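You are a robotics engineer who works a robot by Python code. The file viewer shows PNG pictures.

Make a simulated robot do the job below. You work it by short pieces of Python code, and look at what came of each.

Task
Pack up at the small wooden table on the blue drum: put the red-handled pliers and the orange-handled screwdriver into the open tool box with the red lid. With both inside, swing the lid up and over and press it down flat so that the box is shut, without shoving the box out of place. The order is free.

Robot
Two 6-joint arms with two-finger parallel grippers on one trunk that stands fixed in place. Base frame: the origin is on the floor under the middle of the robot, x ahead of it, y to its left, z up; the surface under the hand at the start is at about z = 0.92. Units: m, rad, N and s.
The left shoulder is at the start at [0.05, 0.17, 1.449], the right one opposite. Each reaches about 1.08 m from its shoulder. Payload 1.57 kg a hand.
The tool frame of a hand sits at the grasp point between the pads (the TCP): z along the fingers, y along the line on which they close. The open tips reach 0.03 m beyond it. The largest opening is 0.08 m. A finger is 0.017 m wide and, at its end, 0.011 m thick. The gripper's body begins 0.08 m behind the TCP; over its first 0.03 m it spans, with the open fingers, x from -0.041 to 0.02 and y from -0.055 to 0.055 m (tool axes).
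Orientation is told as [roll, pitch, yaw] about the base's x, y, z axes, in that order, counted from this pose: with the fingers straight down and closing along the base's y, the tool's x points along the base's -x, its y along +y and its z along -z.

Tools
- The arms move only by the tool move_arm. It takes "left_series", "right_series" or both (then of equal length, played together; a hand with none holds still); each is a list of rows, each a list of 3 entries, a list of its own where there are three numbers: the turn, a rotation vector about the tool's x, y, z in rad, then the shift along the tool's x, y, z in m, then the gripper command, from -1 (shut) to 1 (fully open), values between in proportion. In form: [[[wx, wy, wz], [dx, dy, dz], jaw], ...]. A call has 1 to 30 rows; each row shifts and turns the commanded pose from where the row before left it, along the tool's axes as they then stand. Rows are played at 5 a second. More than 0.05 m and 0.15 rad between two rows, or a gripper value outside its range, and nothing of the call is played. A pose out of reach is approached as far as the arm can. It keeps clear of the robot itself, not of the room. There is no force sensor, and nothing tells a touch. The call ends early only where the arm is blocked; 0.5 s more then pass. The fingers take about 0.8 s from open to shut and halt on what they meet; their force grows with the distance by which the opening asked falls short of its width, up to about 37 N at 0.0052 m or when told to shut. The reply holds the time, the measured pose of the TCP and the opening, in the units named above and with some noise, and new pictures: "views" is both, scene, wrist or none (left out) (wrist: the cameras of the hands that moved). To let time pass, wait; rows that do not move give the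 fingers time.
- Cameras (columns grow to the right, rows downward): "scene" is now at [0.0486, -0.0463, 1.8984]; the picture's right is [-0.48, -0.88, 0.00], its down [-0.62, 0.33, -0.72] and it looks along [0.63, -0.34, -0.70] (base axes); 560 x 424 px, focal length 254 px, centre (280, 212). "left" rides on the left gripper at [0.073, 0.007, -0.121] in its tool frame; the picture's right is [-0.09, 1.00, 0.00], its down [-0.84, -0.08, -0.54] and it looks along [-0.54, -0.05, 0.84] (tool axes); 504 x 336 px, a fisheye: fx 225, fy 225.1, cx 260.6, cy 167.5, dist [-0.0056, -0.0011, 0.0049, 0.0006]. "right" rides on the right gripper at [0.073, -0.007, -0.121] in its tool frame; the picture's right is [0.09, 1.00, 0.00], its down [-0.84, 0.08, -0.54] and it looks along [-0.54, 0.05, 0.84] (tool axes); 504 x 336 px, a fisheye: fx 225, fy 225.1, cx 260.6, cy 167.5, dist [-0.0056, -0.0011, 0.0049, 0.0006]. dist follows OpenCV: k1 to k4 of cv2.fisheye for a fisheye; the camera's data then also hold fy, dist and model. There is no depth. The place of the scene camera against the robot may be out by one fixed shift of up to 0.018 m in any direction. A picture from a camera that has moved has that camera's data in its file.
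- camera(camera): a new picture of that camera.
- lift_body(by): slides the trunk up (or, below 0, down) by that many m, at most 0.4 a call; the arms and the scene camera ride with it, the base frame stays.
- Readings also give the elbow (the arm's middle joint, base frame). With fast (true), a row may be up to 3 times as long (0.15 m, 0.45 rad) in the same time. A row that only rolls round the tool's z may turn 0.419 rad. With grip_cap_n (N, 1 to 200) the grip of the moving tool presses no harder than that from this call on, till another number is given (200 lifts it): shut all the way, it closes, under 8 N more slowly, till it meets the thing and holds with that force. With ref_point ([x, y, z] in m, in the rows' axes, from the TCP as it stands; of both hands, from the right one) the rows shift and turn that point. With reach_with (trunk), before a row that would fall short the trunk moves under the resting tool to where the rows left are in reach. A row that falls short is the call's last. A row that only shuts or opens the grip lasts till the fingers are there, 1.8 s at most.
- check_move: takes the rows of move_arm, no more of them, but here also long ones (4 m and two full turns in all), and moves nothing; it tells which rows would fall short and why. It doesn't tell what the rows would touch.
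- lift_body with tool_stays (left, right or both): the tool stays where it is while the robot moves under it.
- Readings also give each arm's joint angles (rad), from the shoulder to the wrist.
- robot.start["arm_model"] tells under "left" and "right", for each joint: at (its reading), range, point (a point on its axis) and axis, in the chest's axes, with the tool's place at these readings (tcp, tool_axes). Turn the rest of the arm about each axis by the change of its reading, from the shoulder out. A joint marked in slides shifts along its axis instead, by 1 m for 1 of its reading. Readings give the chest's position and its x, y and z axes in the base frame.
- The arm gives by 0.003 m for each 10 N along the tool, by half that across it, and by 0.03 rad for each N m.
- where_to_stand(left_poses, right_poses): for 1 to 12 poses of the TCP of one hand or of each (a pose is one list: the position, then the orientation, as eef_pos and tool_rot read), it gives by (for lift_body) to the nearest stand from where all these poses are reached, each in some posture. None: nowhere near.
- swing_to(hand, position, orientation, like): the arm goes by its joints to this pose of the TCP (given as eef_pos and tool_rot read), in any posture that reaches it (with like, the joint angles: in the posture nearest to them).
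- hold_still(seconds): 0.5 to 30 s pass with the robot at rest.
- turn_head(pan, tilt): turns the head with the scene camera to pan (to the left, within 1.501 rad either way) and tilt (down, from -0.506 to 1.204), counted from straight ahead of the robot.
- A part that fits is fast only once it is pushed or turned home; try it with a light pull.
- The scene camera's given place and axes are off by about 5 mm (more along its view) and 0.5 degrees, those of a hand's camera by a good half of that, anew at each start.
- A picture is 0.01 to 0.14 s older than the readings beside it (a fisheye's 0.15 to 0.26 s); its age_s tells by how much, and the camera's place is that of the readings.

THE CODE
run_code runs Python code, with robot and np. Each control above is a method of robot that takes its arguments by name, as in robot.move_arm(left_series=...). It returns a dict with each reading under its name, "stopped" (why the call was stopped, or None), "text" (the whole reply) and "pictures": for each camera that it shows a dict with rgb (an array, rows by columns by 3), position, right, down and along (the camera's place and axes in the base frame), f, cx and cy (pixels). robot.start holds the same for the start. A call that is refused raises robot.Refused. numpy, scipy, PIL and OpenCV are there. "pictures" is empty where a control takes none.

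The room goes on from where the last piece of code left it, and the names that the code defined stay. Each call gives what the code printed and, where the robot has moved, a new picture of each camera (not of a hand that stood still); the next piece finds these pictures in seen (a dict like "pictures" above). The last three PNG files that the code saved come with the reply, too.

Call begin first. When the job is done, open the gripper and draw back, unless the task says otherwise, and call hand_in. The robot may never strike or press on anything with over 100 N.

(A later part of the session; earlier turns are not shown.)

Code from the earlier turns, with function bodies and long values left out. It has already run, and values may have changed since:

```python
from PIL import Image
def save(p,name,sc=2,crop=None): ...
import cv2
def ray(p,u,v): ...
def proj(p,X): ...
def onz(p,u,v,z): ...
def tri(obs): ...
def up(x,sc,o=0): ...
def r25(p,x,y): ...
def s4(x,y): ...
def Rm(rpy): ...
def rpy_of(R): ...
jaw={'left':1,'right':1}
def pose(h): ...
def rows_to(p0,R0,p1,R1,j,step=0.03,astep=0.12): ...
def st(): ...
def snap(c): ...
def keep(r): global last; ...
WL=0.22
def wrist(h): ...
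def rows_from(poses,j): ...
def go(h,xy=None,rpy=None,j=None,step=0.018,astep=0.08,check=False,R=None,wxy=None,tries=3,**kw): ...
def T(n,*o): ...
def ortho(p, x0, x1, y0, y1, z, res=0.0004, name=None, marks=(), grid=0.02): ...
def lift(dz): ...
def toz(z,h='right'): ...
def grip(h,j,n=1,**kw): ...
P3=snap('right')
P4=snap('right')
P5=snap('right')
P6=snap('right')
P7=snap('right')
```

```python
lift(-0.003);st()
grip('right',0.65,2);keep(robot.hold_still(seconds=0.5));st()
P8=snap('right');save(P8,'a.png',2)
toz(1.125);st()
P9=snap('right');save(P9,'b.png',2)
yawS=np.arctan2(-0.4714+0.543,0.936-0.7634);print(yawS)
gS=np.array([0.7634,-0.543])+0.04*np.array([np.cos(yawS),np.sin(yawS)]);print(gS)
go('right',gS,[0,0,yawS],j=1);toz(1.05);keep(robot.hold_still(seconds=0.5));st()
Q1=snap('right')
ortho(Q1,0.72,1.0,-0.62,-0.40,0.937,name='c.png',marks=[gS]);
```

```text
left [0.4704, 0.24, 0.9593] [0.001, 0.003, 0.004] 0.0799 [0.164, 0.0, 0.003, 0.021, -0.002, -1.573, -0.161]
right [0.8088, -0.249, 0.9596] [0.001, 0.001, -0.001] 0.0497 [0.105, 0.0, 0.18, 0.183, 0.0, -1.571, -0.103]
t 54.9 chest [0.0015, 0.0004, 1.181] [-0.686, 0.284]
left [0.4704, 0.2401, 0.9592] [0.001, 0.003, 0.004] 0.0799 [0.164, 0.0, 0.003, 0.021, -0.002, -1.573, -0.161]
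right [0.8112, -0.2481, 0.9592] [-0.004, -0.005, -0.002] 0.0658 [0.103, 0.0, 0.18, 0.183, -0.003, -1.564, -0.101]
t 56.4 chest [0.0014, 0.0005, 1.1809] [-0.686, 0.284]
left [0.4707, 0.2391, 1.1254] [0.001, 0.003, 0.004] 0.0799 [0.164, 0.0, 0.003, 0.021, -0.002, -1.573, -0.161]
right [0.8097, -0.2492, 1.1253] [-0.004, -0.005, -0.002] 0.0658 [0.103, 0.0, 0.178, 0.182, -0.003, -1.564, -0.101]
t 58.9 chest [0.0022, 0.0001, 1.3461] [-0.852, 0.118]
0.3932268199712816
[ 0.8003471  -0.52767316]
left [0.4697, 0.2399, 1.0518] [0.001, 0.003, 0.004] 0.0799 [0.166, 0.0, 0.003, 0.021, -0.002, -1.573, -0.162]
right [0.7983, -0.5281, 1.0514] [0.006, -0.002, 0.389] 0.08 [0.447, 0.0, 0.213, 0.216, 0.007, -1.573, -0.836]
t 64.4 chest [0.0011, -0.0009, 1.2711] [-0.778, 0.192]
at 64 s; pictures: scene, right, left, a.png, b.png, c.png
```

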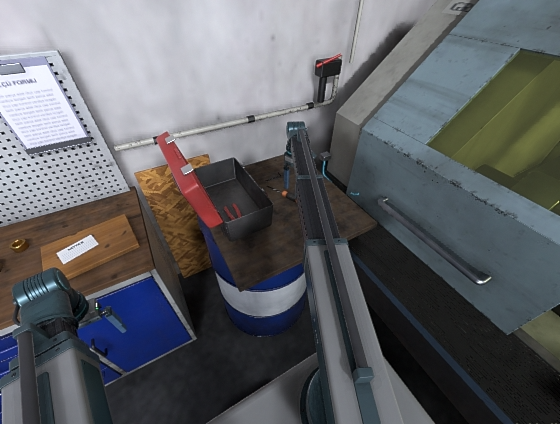

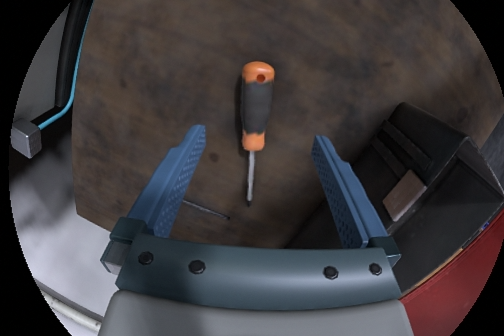

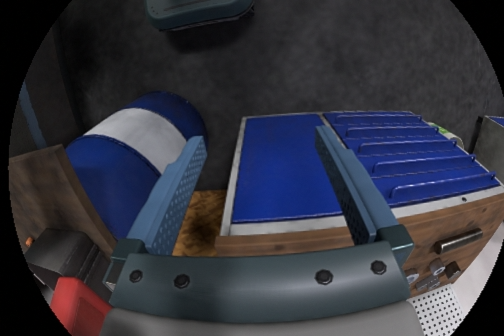

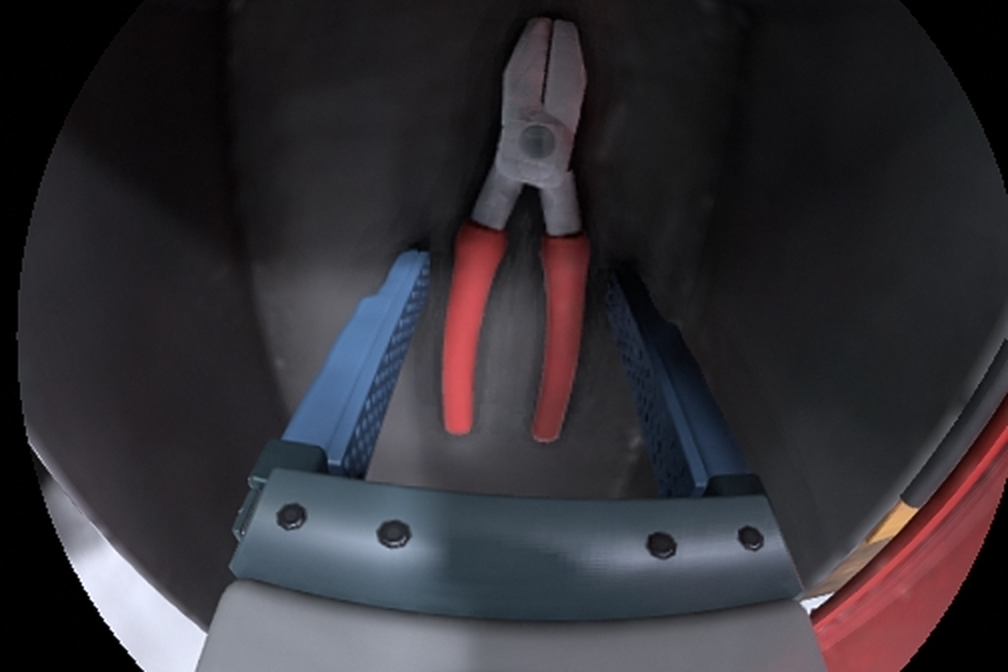

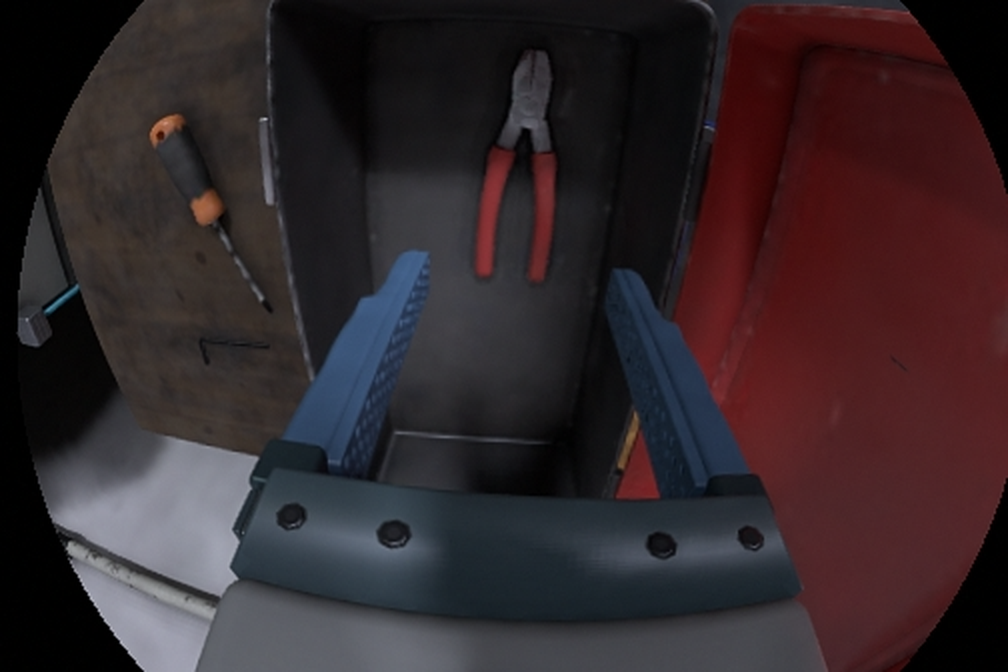

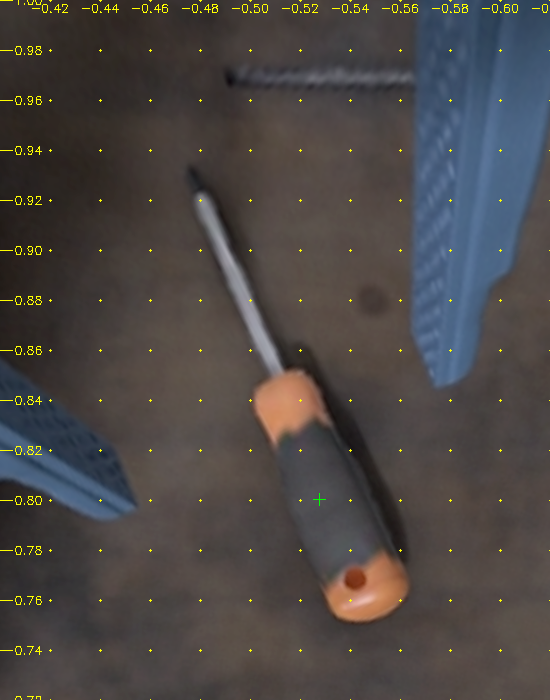

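```python
gS=np.array([0.799,-0.5315])
toz(0.99);go('right',gS,[0,0,0.385]);toz(0.955);st()
Q2=snap('right');save(Q2,'a.png',2)
grip('right',-1,2,grip_cap_n=25);keep(robot.hold_still(seconds=0.5));st()
Q3=snap('right');save(Q3,'b.png',2)
lift(0.04);keep(robot.hold_still(seconds=0.5));st()
Q4=snap('right');save(Q4,'c.png',2)
```

```text
left [0.4694, 0.2385, 0.9566] [0.001, 0.003, 0.004] 0.0799 [0.164, 0.0, 0.003, 0.021, -0.002, -1.573, -0.161]
right [0.7999, -0.5321, 0.9551] [0.004, 0.004, 0.388] 0.08 [0.45, 0.0, 0.215, 0.218, -0.002, -1.574, -0.838]
t 67.2 chest [0.0003, 0.0, 1.176] [-0.682, 0.288]
left [0.4695, 0.2385, 0.9567] [0.001, 0.003, 0.004] 0.0799 [0.164, 0.0, 0.003, 0.021, -0.002, -1.573, -0.161]
right [0.8, -0.532, 0.9551] [-0.002, 0.002, 0.39] 0.0329 [0.449, 0.0, 0.215, 0.218, -0.003, -1.569, -0.838]
t 70.2 chest [0.0003, -0.0001, 1.1761] [-0.682, 0.288]
left [0.4707, 0.24, 0.9971] [0.001, 0.003, 0.004] 0.0799 [0.164, 0.0, 0.003, 0.021, -0.002, -1.573, -0.161]
right [0.7989, -0.5327, 0.9956] [-0.002, 0.004, 0.39] 0.0329 [0.45, 0.0, 0.215, 0.218, -0.003, -1.571, -0.84]
t 71.7 chest [0.0018, -0.0024, 1.2168] [-0.722, 0.248]
at 72 s; pictures: scene, right, left, a.png, b.png, c.png
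```

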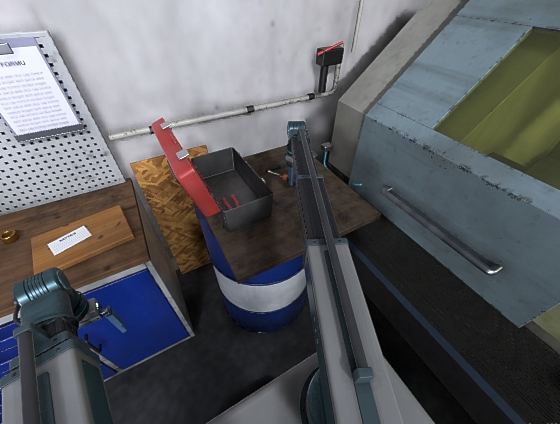

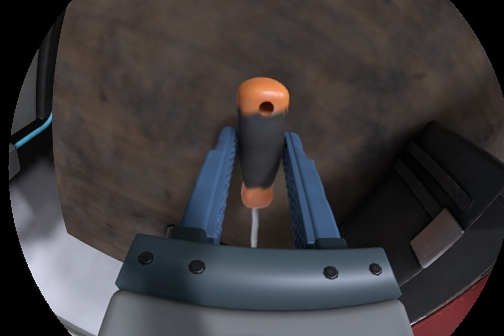

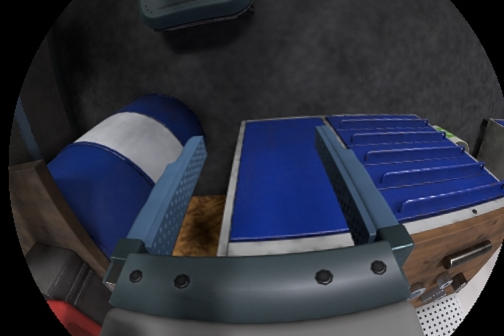

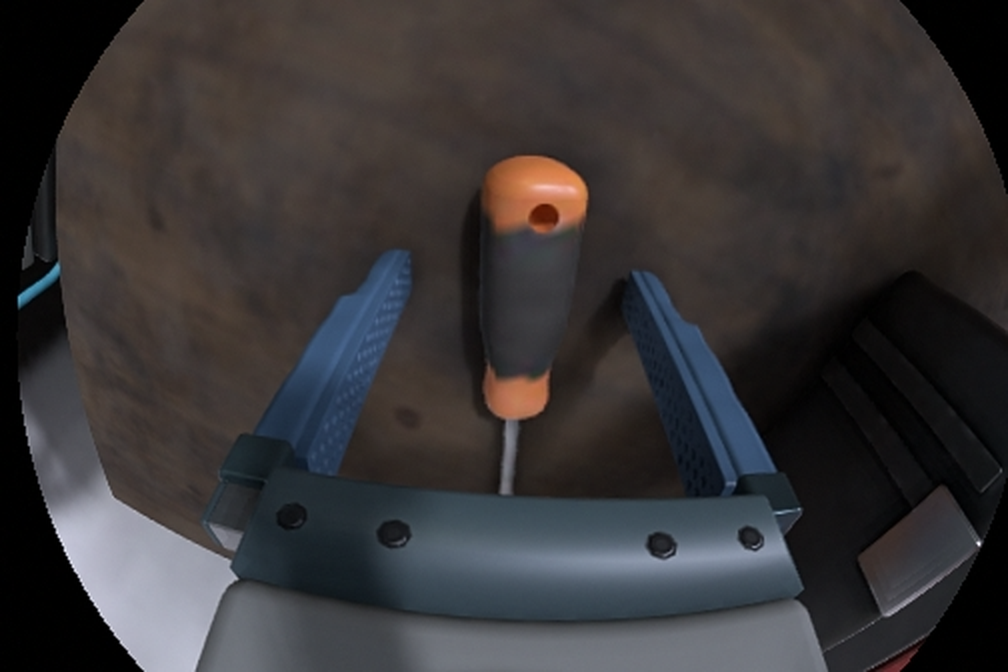

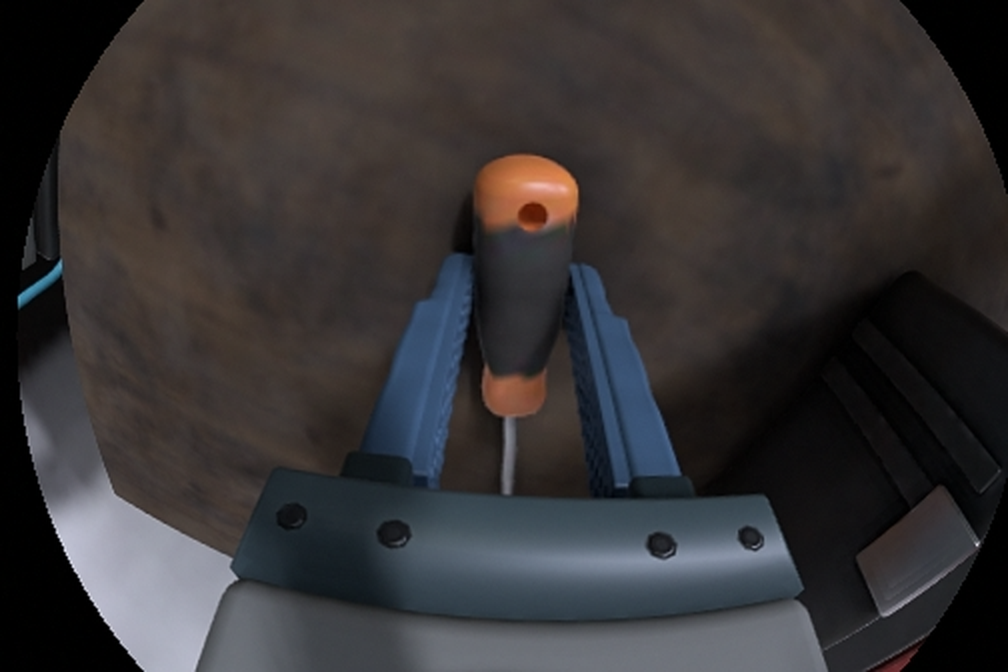

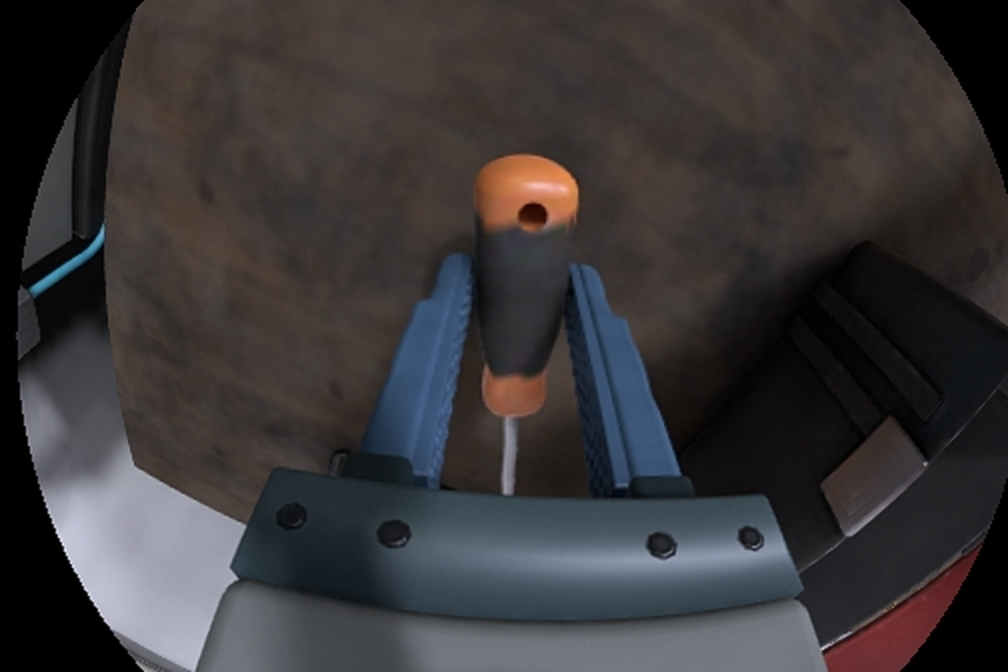

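```python
toz(1.125)
go('right',[0.83,-0.42],[0,0,0.25],step=0.014,astep=0.06)
go('right',[0.903,-0.312],[0,0,0.12],step=0.014,astep=0.06);keep(robot.hold_still(seconds=0.5));st()
Q5=snap('right');save(Q5,'a.png',2)
ortho(P9,0.68,1.1,-0.40,-0.16,0.935,res=0.0005,name='b.png',marks=[(0.903,-0.312),(0.903+0.15*np.cos(.12),-0.312+0.15*np.sin(.12))],grid=0.04);
save(snap('scene'),'s.png',5,(130,100,330,300))
```

```text
left [0.4713, 0.24, 1.1253] [0.001, 0.003, 0.004] 0.0799 [0.164, 0.0, 0.003, 0.021, -0.002, -1.573, -0.161]
right [0.9006, -0.3141, 1.125] [0.003, -0.008, 0.121] 0.0329 [0.169, 0.0, 0.229, 0.232, 0.005, -1.564, -0.288]
t 79.2 chest [0.0019, -0.0004, 1.3465] [-0.852, 0.118]
at 79 s; pictures: scene, right, left, a.png, b.png, s.png
```

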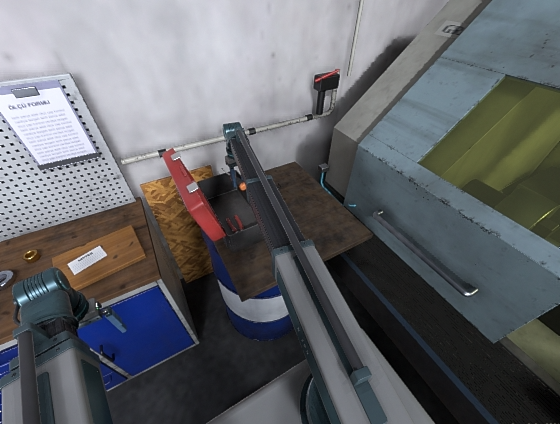

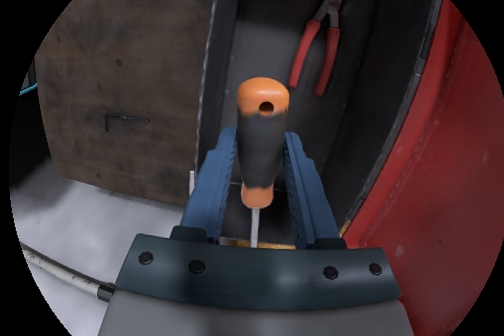

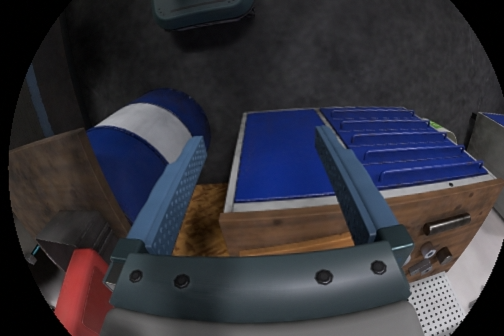

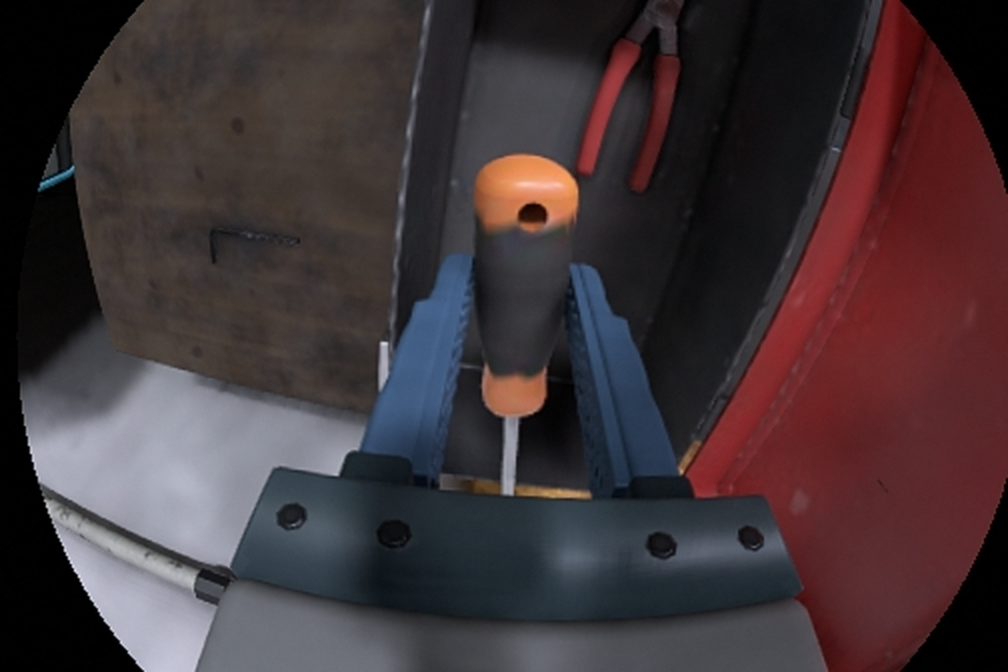

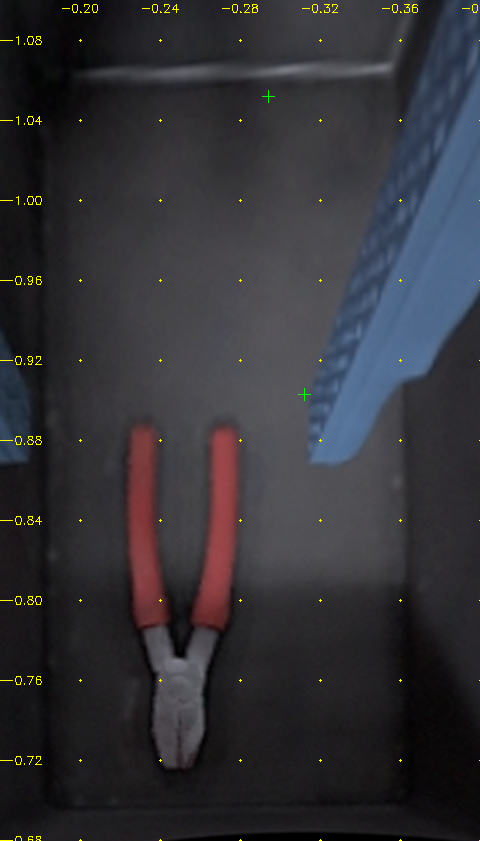

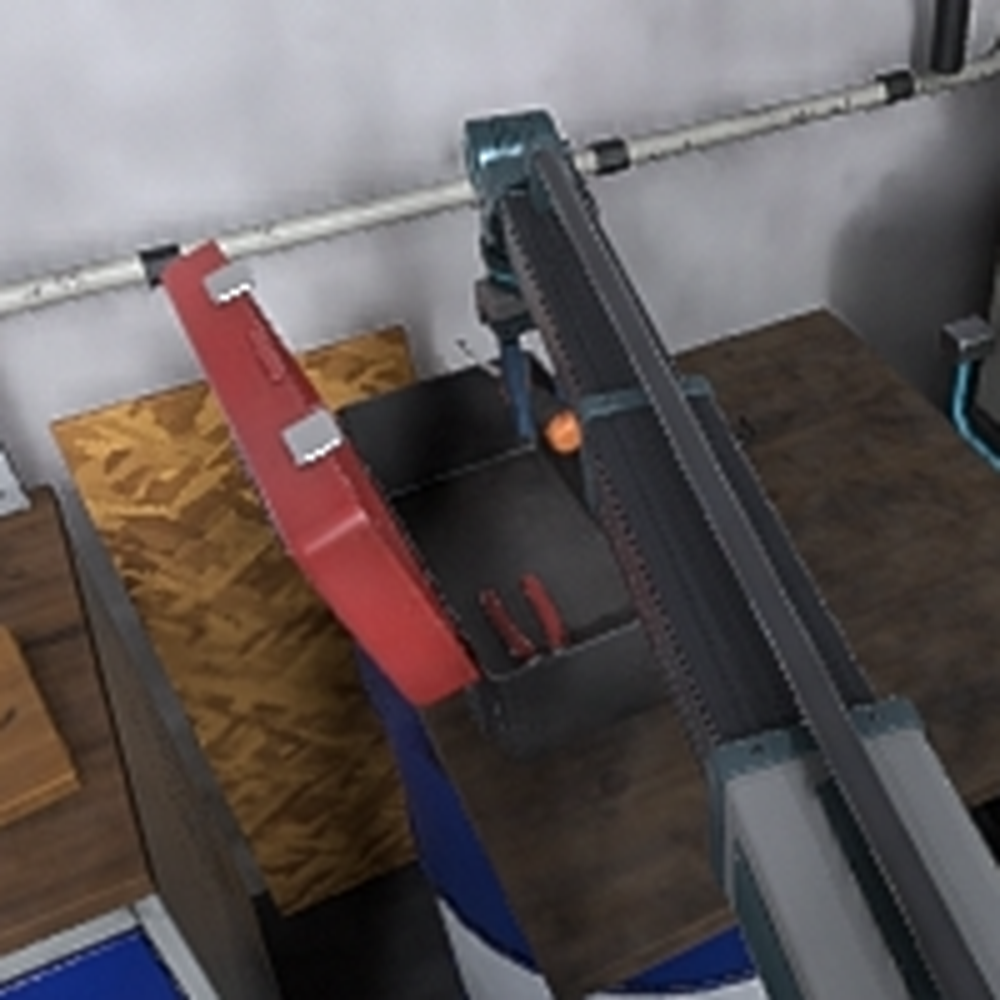

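```python
go('right',[0.897,-0.313],[0,0,0.12])
toz(1.03);st()
save(snap('scene'),'s.png',5,(130,100,330,300))
toz(0.961);keep(robot.hold_still(seconds=0.5));st()
Q6=snap('right');save(Q6,'a.png',2)
```

```text
left [0.4701, 0.2387, 1.0313] [-0.001, 0.003, 0.004] 0.0799 [0.164, 0.0, 0.003, 0.021, -0.002, -1.573, -0.161]
right [0.8993, -0.3125, 1.0304] [0.002, 0.007, 0.118] 0.0329 [0.166, 0.0, 0.229, 0.232, 0.0, -1.576, -0.284]
t 81.4 chest [0.0021, -0.0001, 1.2513] [-0.757, 0.213]
left [0.4706, 0.2406, 0.962] [0.001, 0.003, 0.004] 0.0799 [0.164, 0.0, 0.003, 0.021, -0.002, -1.573, -0.162]
right [0.8987, -0.3123, 0.9606] [0.002, 0.007, 0.118] 0.0328 [0.166, 0.0, 0.229, 0.232, 0.0, -1.576, -0.284]
t 83.3 chest [0.0037, 0.0002, 1.1822] [-0.687, 0.283]
at 83 s; pictures: scene, right, left, s.png, a.png
```

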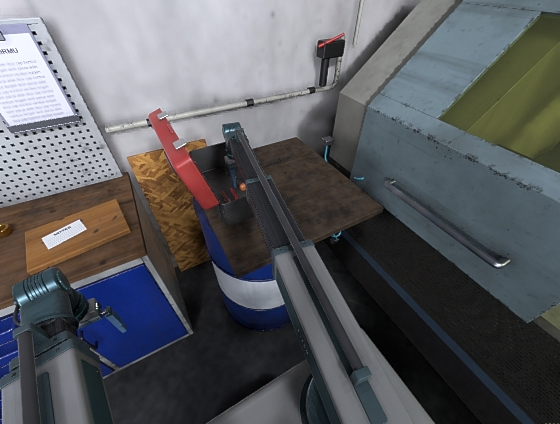

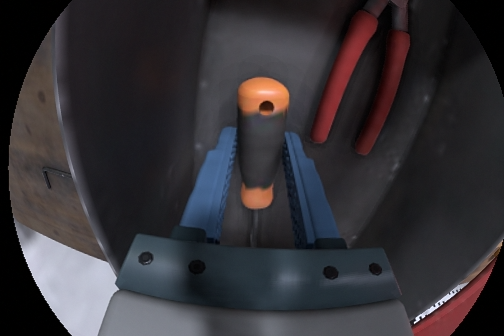

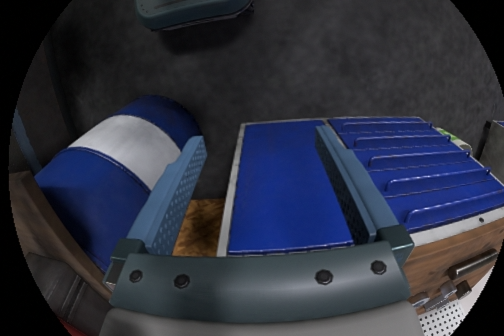

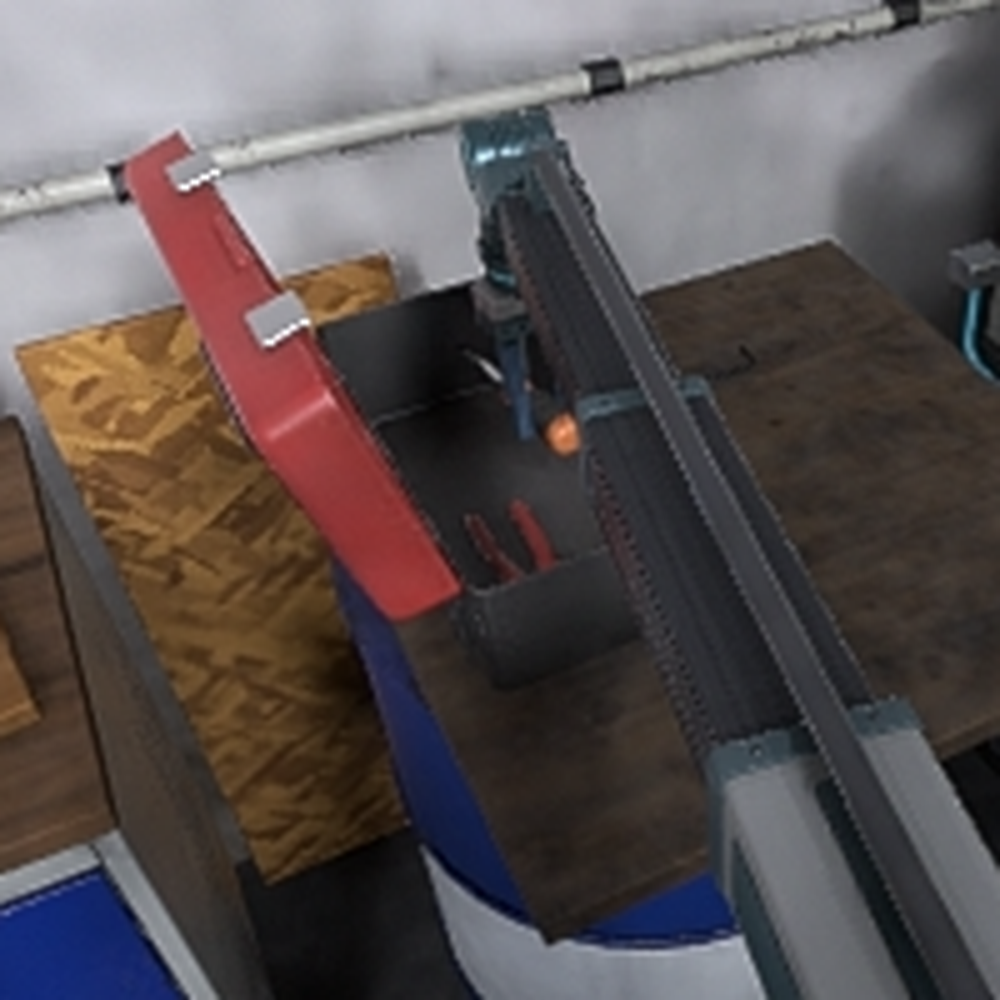

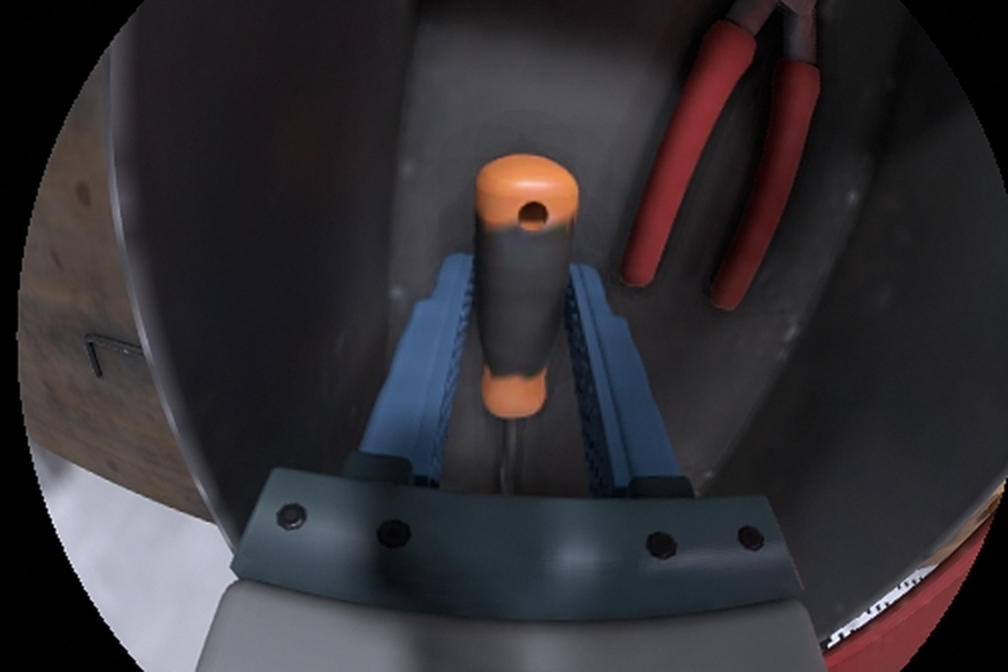

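```python
grip('right',0.2,2);keep(robot.hold_still(seconds=0.5));st()
save(snap('right'),'a.png',2)
toz(1.20)
go('right',[0.80,-0.31],[0,0,0],j=1);keep(robot.hold_still(seconds=0.5));st()
Q7=snap('right');save(Q7,'b.png',2.5)
go('right',wxy=[0.55,-0.42],rpy=[0,-0.55,0.6]);keep(robot.hold_still(seconds=0.5));st()
Q8=snap('right');save(Q8,'c.png',2.5)
```

```text
left [0.4706, 0.2406, 0.962] [0.001, 0.003, 0.004] 0.0799 [0.164, 0.0, 0.003, 0.021, -0.002, -1.573, -0.162]
right [0.8998, -0.3123, 0.9605] [0.002, 0.009, 0.118] 0.0475 [0.166, 0.0, 0.229, 0.232, 0.0, -1.578, -0.284]
t 84.5 chest [0.0036, 0.0003, 1.1822] [-0.687, 0.283]
left [0.4713, 0.2384, 1.2003] [0.001, 0.003, 0.004] 0.0799 [0.164, 0.0, 0.003, 0.021, -0.002, -1.573, -0.161]
right [0.801, -0.3109, 1.2004] [0.004, -0.001, -0.005] 0.0795 [0.187, 0.0, 0.18, 0.182, 0.003, -1.569, -0.182]
t 90.0 chest [0.0014, 0.0001, 1.421] [-0.927, 0.043]
left [0.4712, 0.2383, 1.2001] [0.001, 0.003, 0.004] 0.0799 [0.164, 0.0, 0.005, 0.021, -0.002, -1.574, -0.161]
right [0.6446, -0.3539, 1.2334] [-0.004, -0.551, 0.602] 0.0795 [0.461, 0.0, 0.077, 0.08, 0.49, -1.311, -1.127]
t 94.0 chest [0.0023, -0.0, 1.422] [-0.927, 0.043]
at 94 s; pictures: scene, right, left, a.png, b.png, c.png
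```

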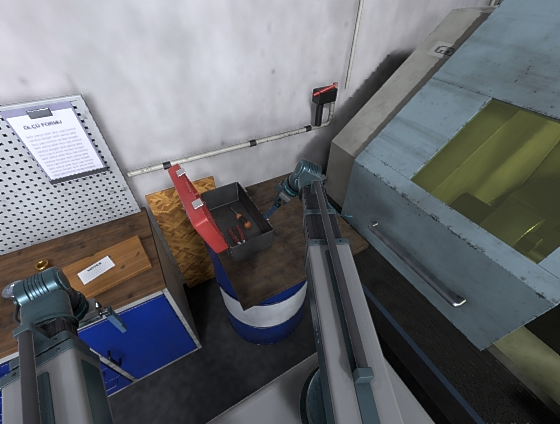

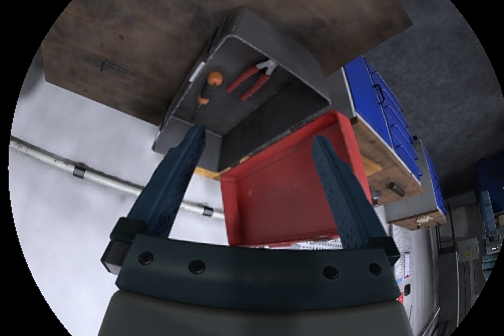

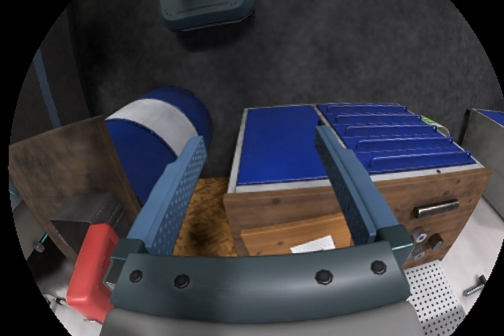

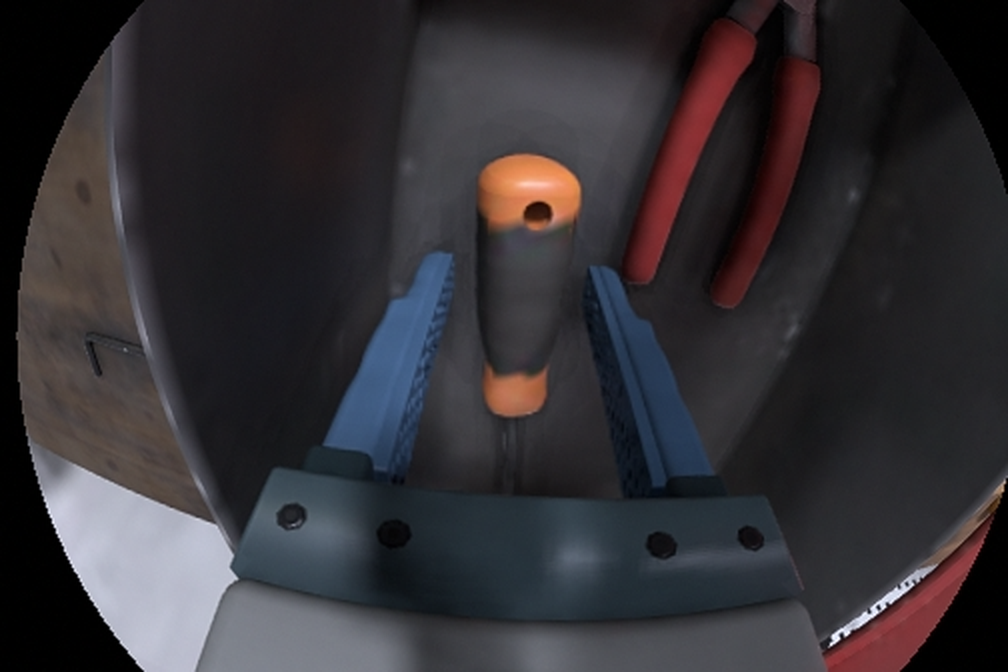

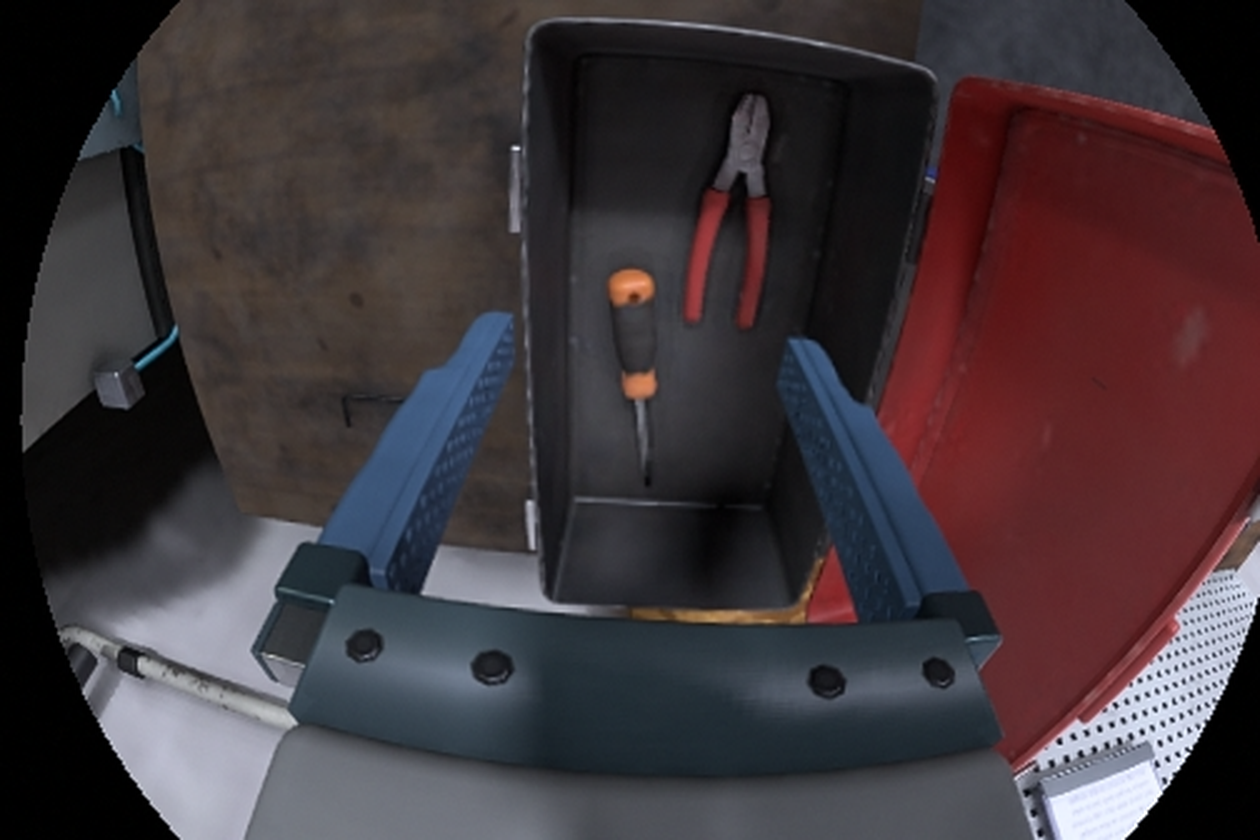

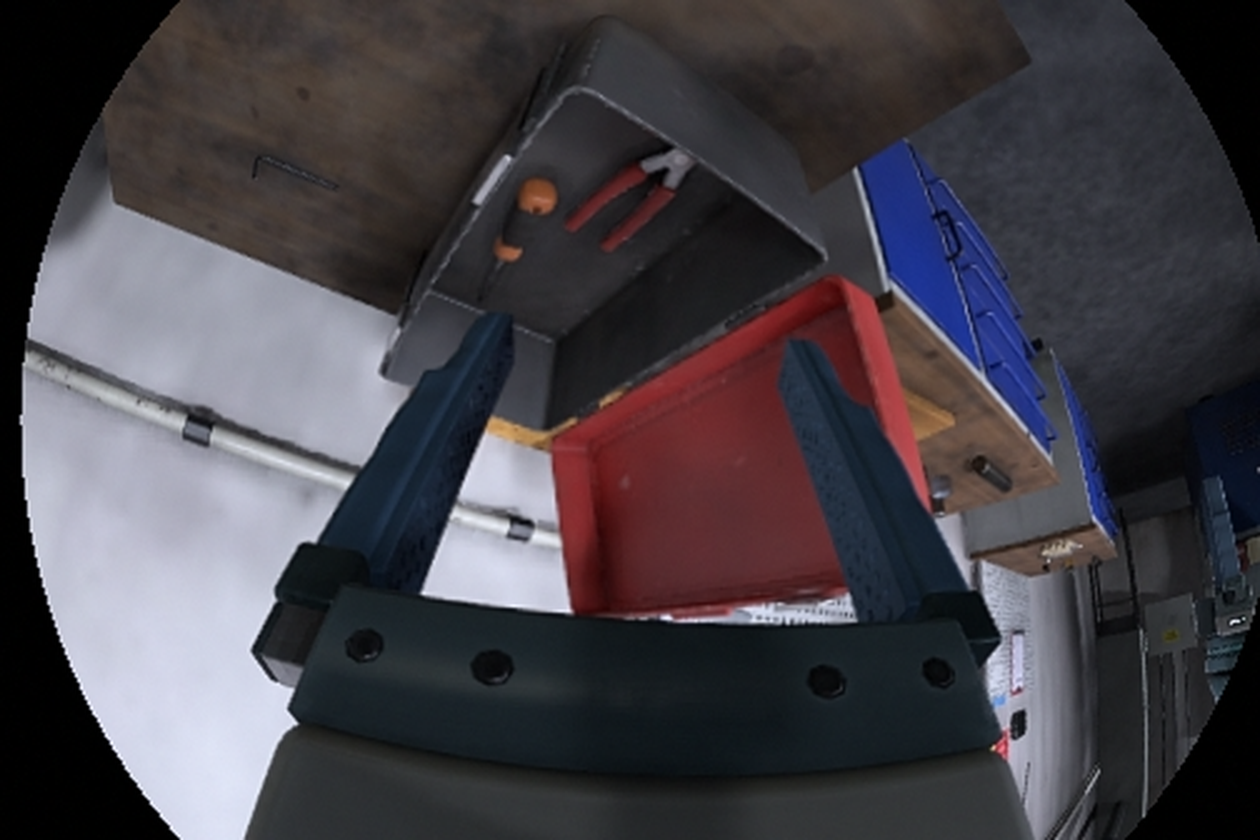

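```python
HY,HZ=-0.169,1.043
def un(th):
    t=np.radians(th); return np.array([0,-np.cos(t),np.sin(t)]),np.array([0,np.sin(t),np.cos(t)])
def fork(th,U=0.195,N=0.027,lam=20,x0=0.875):
    u,n=un(th); l=np.radians(lam)
    z=np.sin(l)*np.array([1.,0,0])-np.cos(l)*u; R=np.stack([np.cross(n,z),n,z],1)
    p=np.array([x0,HY,HZ])+U*u+N*n
    return p,R,p-WL*z
def lidco(X,th=106):
    u,n=un(th); d=np.asarray(X)-[0,HY,HZ]; return np.array([d[0],d@u,d@n]).round(4)
for th in (106,90,70,50,30,7):
    p,R,w=fork(th); print(th,p.round(3),w.round(3),np.hypot(w[0]-.05,w[1]+.17).round(3))
lift(0.041)
go('left',wxy=[0.47,0.27],rpy=[0,-0.5,-0.8])
p,R,w=fork(106,U=0.32,lam=60);print(p,w)
go('right',wxy=[0.60,-0.36],R=R);st()
go('right',wxy=w[:2],R=R);keep(robot.hold_still(seconds=0.5));st()
F1=snap('right');save(F1,'a.png',2.5)
F1l=snap('left');save(F1l,'b.png',2.5)
```

```text
106 [ 0.875 -0.089  1.223] [ 0.8   -0.032  1.422] 0.762
90 [ 0.875 -0.142  1.238] [ 0.8   -0.142  1.445] 0.75
70 [ 0.875 -0.21   1.235] [ 0.8   -0.281  1.43 ] 0.758
50 [ 0.875 -0.274  1.21 ] [ 0.8   -0.407  1.368] 0.786
30 [ 0.875 -0.324  1.164] [ 0.8   -0.503  1.267] 0.821
7 [ 0.875 -0.359  1.094] [ 0.8   -0.564  1.119] 0.847
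[ 0.875      -0.05484198  1.34316153] [ 0.68447441 -0.02452187  1.44890032]
left [0.5444, 0.1943, 1.2692] [-0.007, -0.501, -0.797] 0.0799 [0.236, 0.0, 0.007, 0.024, 0.442, -1.326, -1.089]
right [0.7864, -0.3915, 1.3558] [-0.529, -0.98, 0.45] 0.0795 [0.335, 0.0, 0.087, 0.089, 0.311, -0.529, -0.681]
t 101.0 chest [0.0026, 0.0009, 1.4625] [-0.968, 0.002]
left [0.5419, 0.1949, 1.2686] [-0.007, -0.501, -0.797] 0.0799 [0.236, 0.0, 0.007, 0.023, 0.443, -1.326, -1.089]
right [0.8779, -0.0531, 1.3582] [-0.526, -0.988, 0.451] 0.0795 [-0.227, 0.0, 0.126, 0.127, -0.609, -0.618, 0.387]
t 105.9 chest [0.0023, -0.0003, 1.4629] [-0.968, 0.002]
at 106 s; pictures: scene, right, left, a.png, b.png
```

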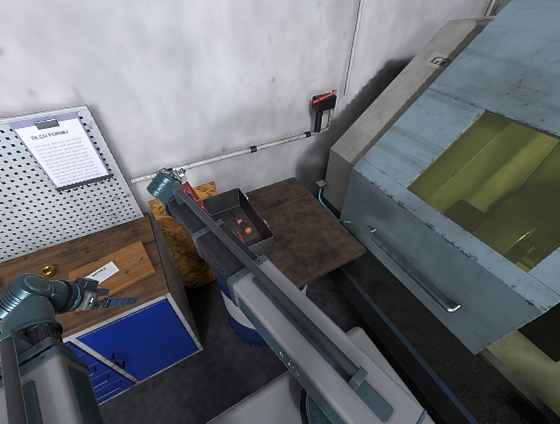

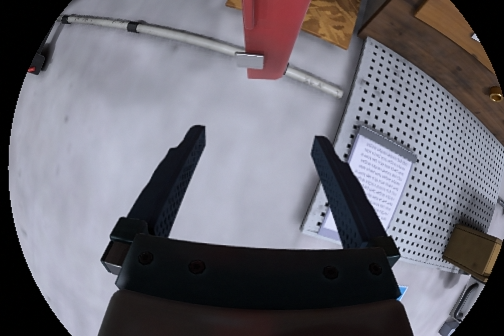

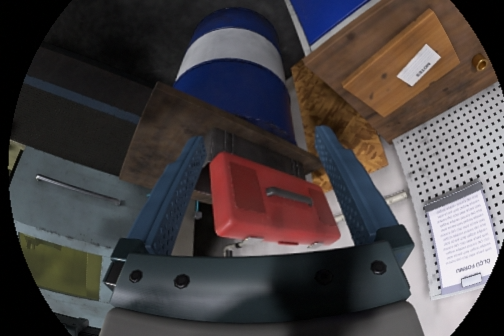

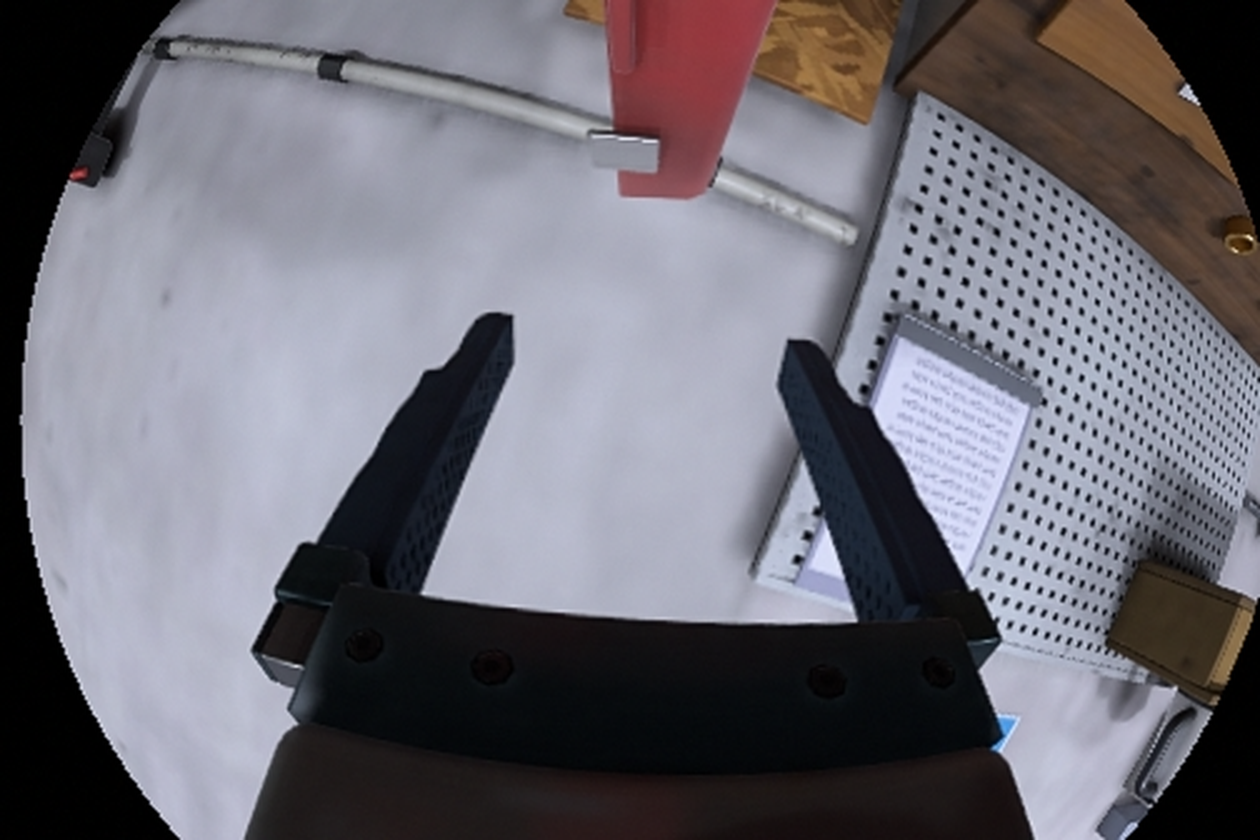

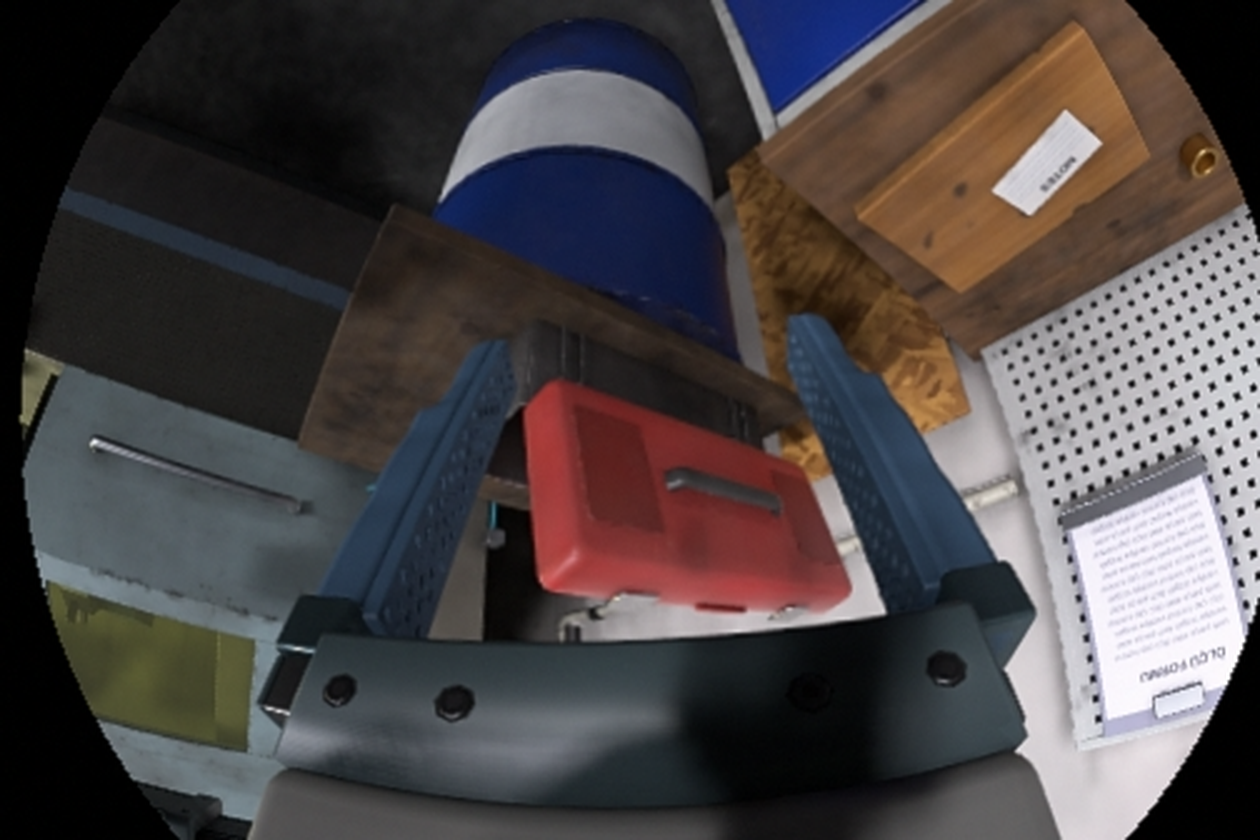

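```python
def fork_at_z(th,lam=20,N=0.027,x0=0.875):
    wz=wrist('right')[2]
    _,_,w=fork(th,0.2,N,lam,x0); U=0.2+(wz-w[2])/np.sin(np.radians(th))
    return fork(th,U,N,lam,x0)+(U,)
p,R,w,U=fork_at_z(106,38);print(U)
go('right',wxy=w[:2],R=R);keep(robot.hold_still(seconds=0.5));st()
F2=snap('right');save(F2,'a.png',2.5)
def ortho_u(p,th,U,name,res=0.0004):
    u,n=un(th)
    xs=np.arange(0.72,1.1,res); ns=np.arange(-0.06,0.12,res)
    X,Nn=np.meshgrid(xs,ns,indexing='ij')
    P=np.array([0,HY,HZ])+U*u+Nn[...,None]*n+X[...,None]*np.array([1.,0,0])
    uv=proj(p,P).astype(np.float32)
    im=cv2.remap(np.ascontiguousarray(p['rgb']),uv[...,0],uv[...,1],cv2.INTER_CUBIC)
    for g in np.arange(-0.04,0.11,0.02):
        c=int(round((g+0.06)/res)); cv2.putText(im,'%.2f'%g,(c-18,12),0,0.4,(255,255,0),1)
        for gx in np.arange(0.74,1.1,0.02):
            r=int(round((gx-0.72)/res)); cv2.circle(im,(c,r),1,(0,255,0),-1); cv2.putText(im,'%.2f'%gx,(2,r+4),0,0.4,(255,255,0),1)
    return im
Image.fromarray(np.hstack([ortho_u(F1,106,0.21,0),ortho_u(F2,106,0.21,0)])).save('b.png')
```

```text
0.2712141288700919
left [0.5419, 0.1948, 1.2685] [-0.007, -0.501, -0.797] 0.0799 [0.236, 0.0, 0.007, 0.023, 0.443, -1.326, -1.089]
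right [0.8746, -0.0677, 1.2957] [-0.341, -0.637, 0.208] 0.0795 [-0.215, 0.0, 0.15, 0.154, -0.424, -0.977, 0.251]
t 108.4 chest [0.0024, -0.0003, 1.4629] [-0.968, 0.002]
at 108 s; pictures: scene, right, a.png, b.png
```

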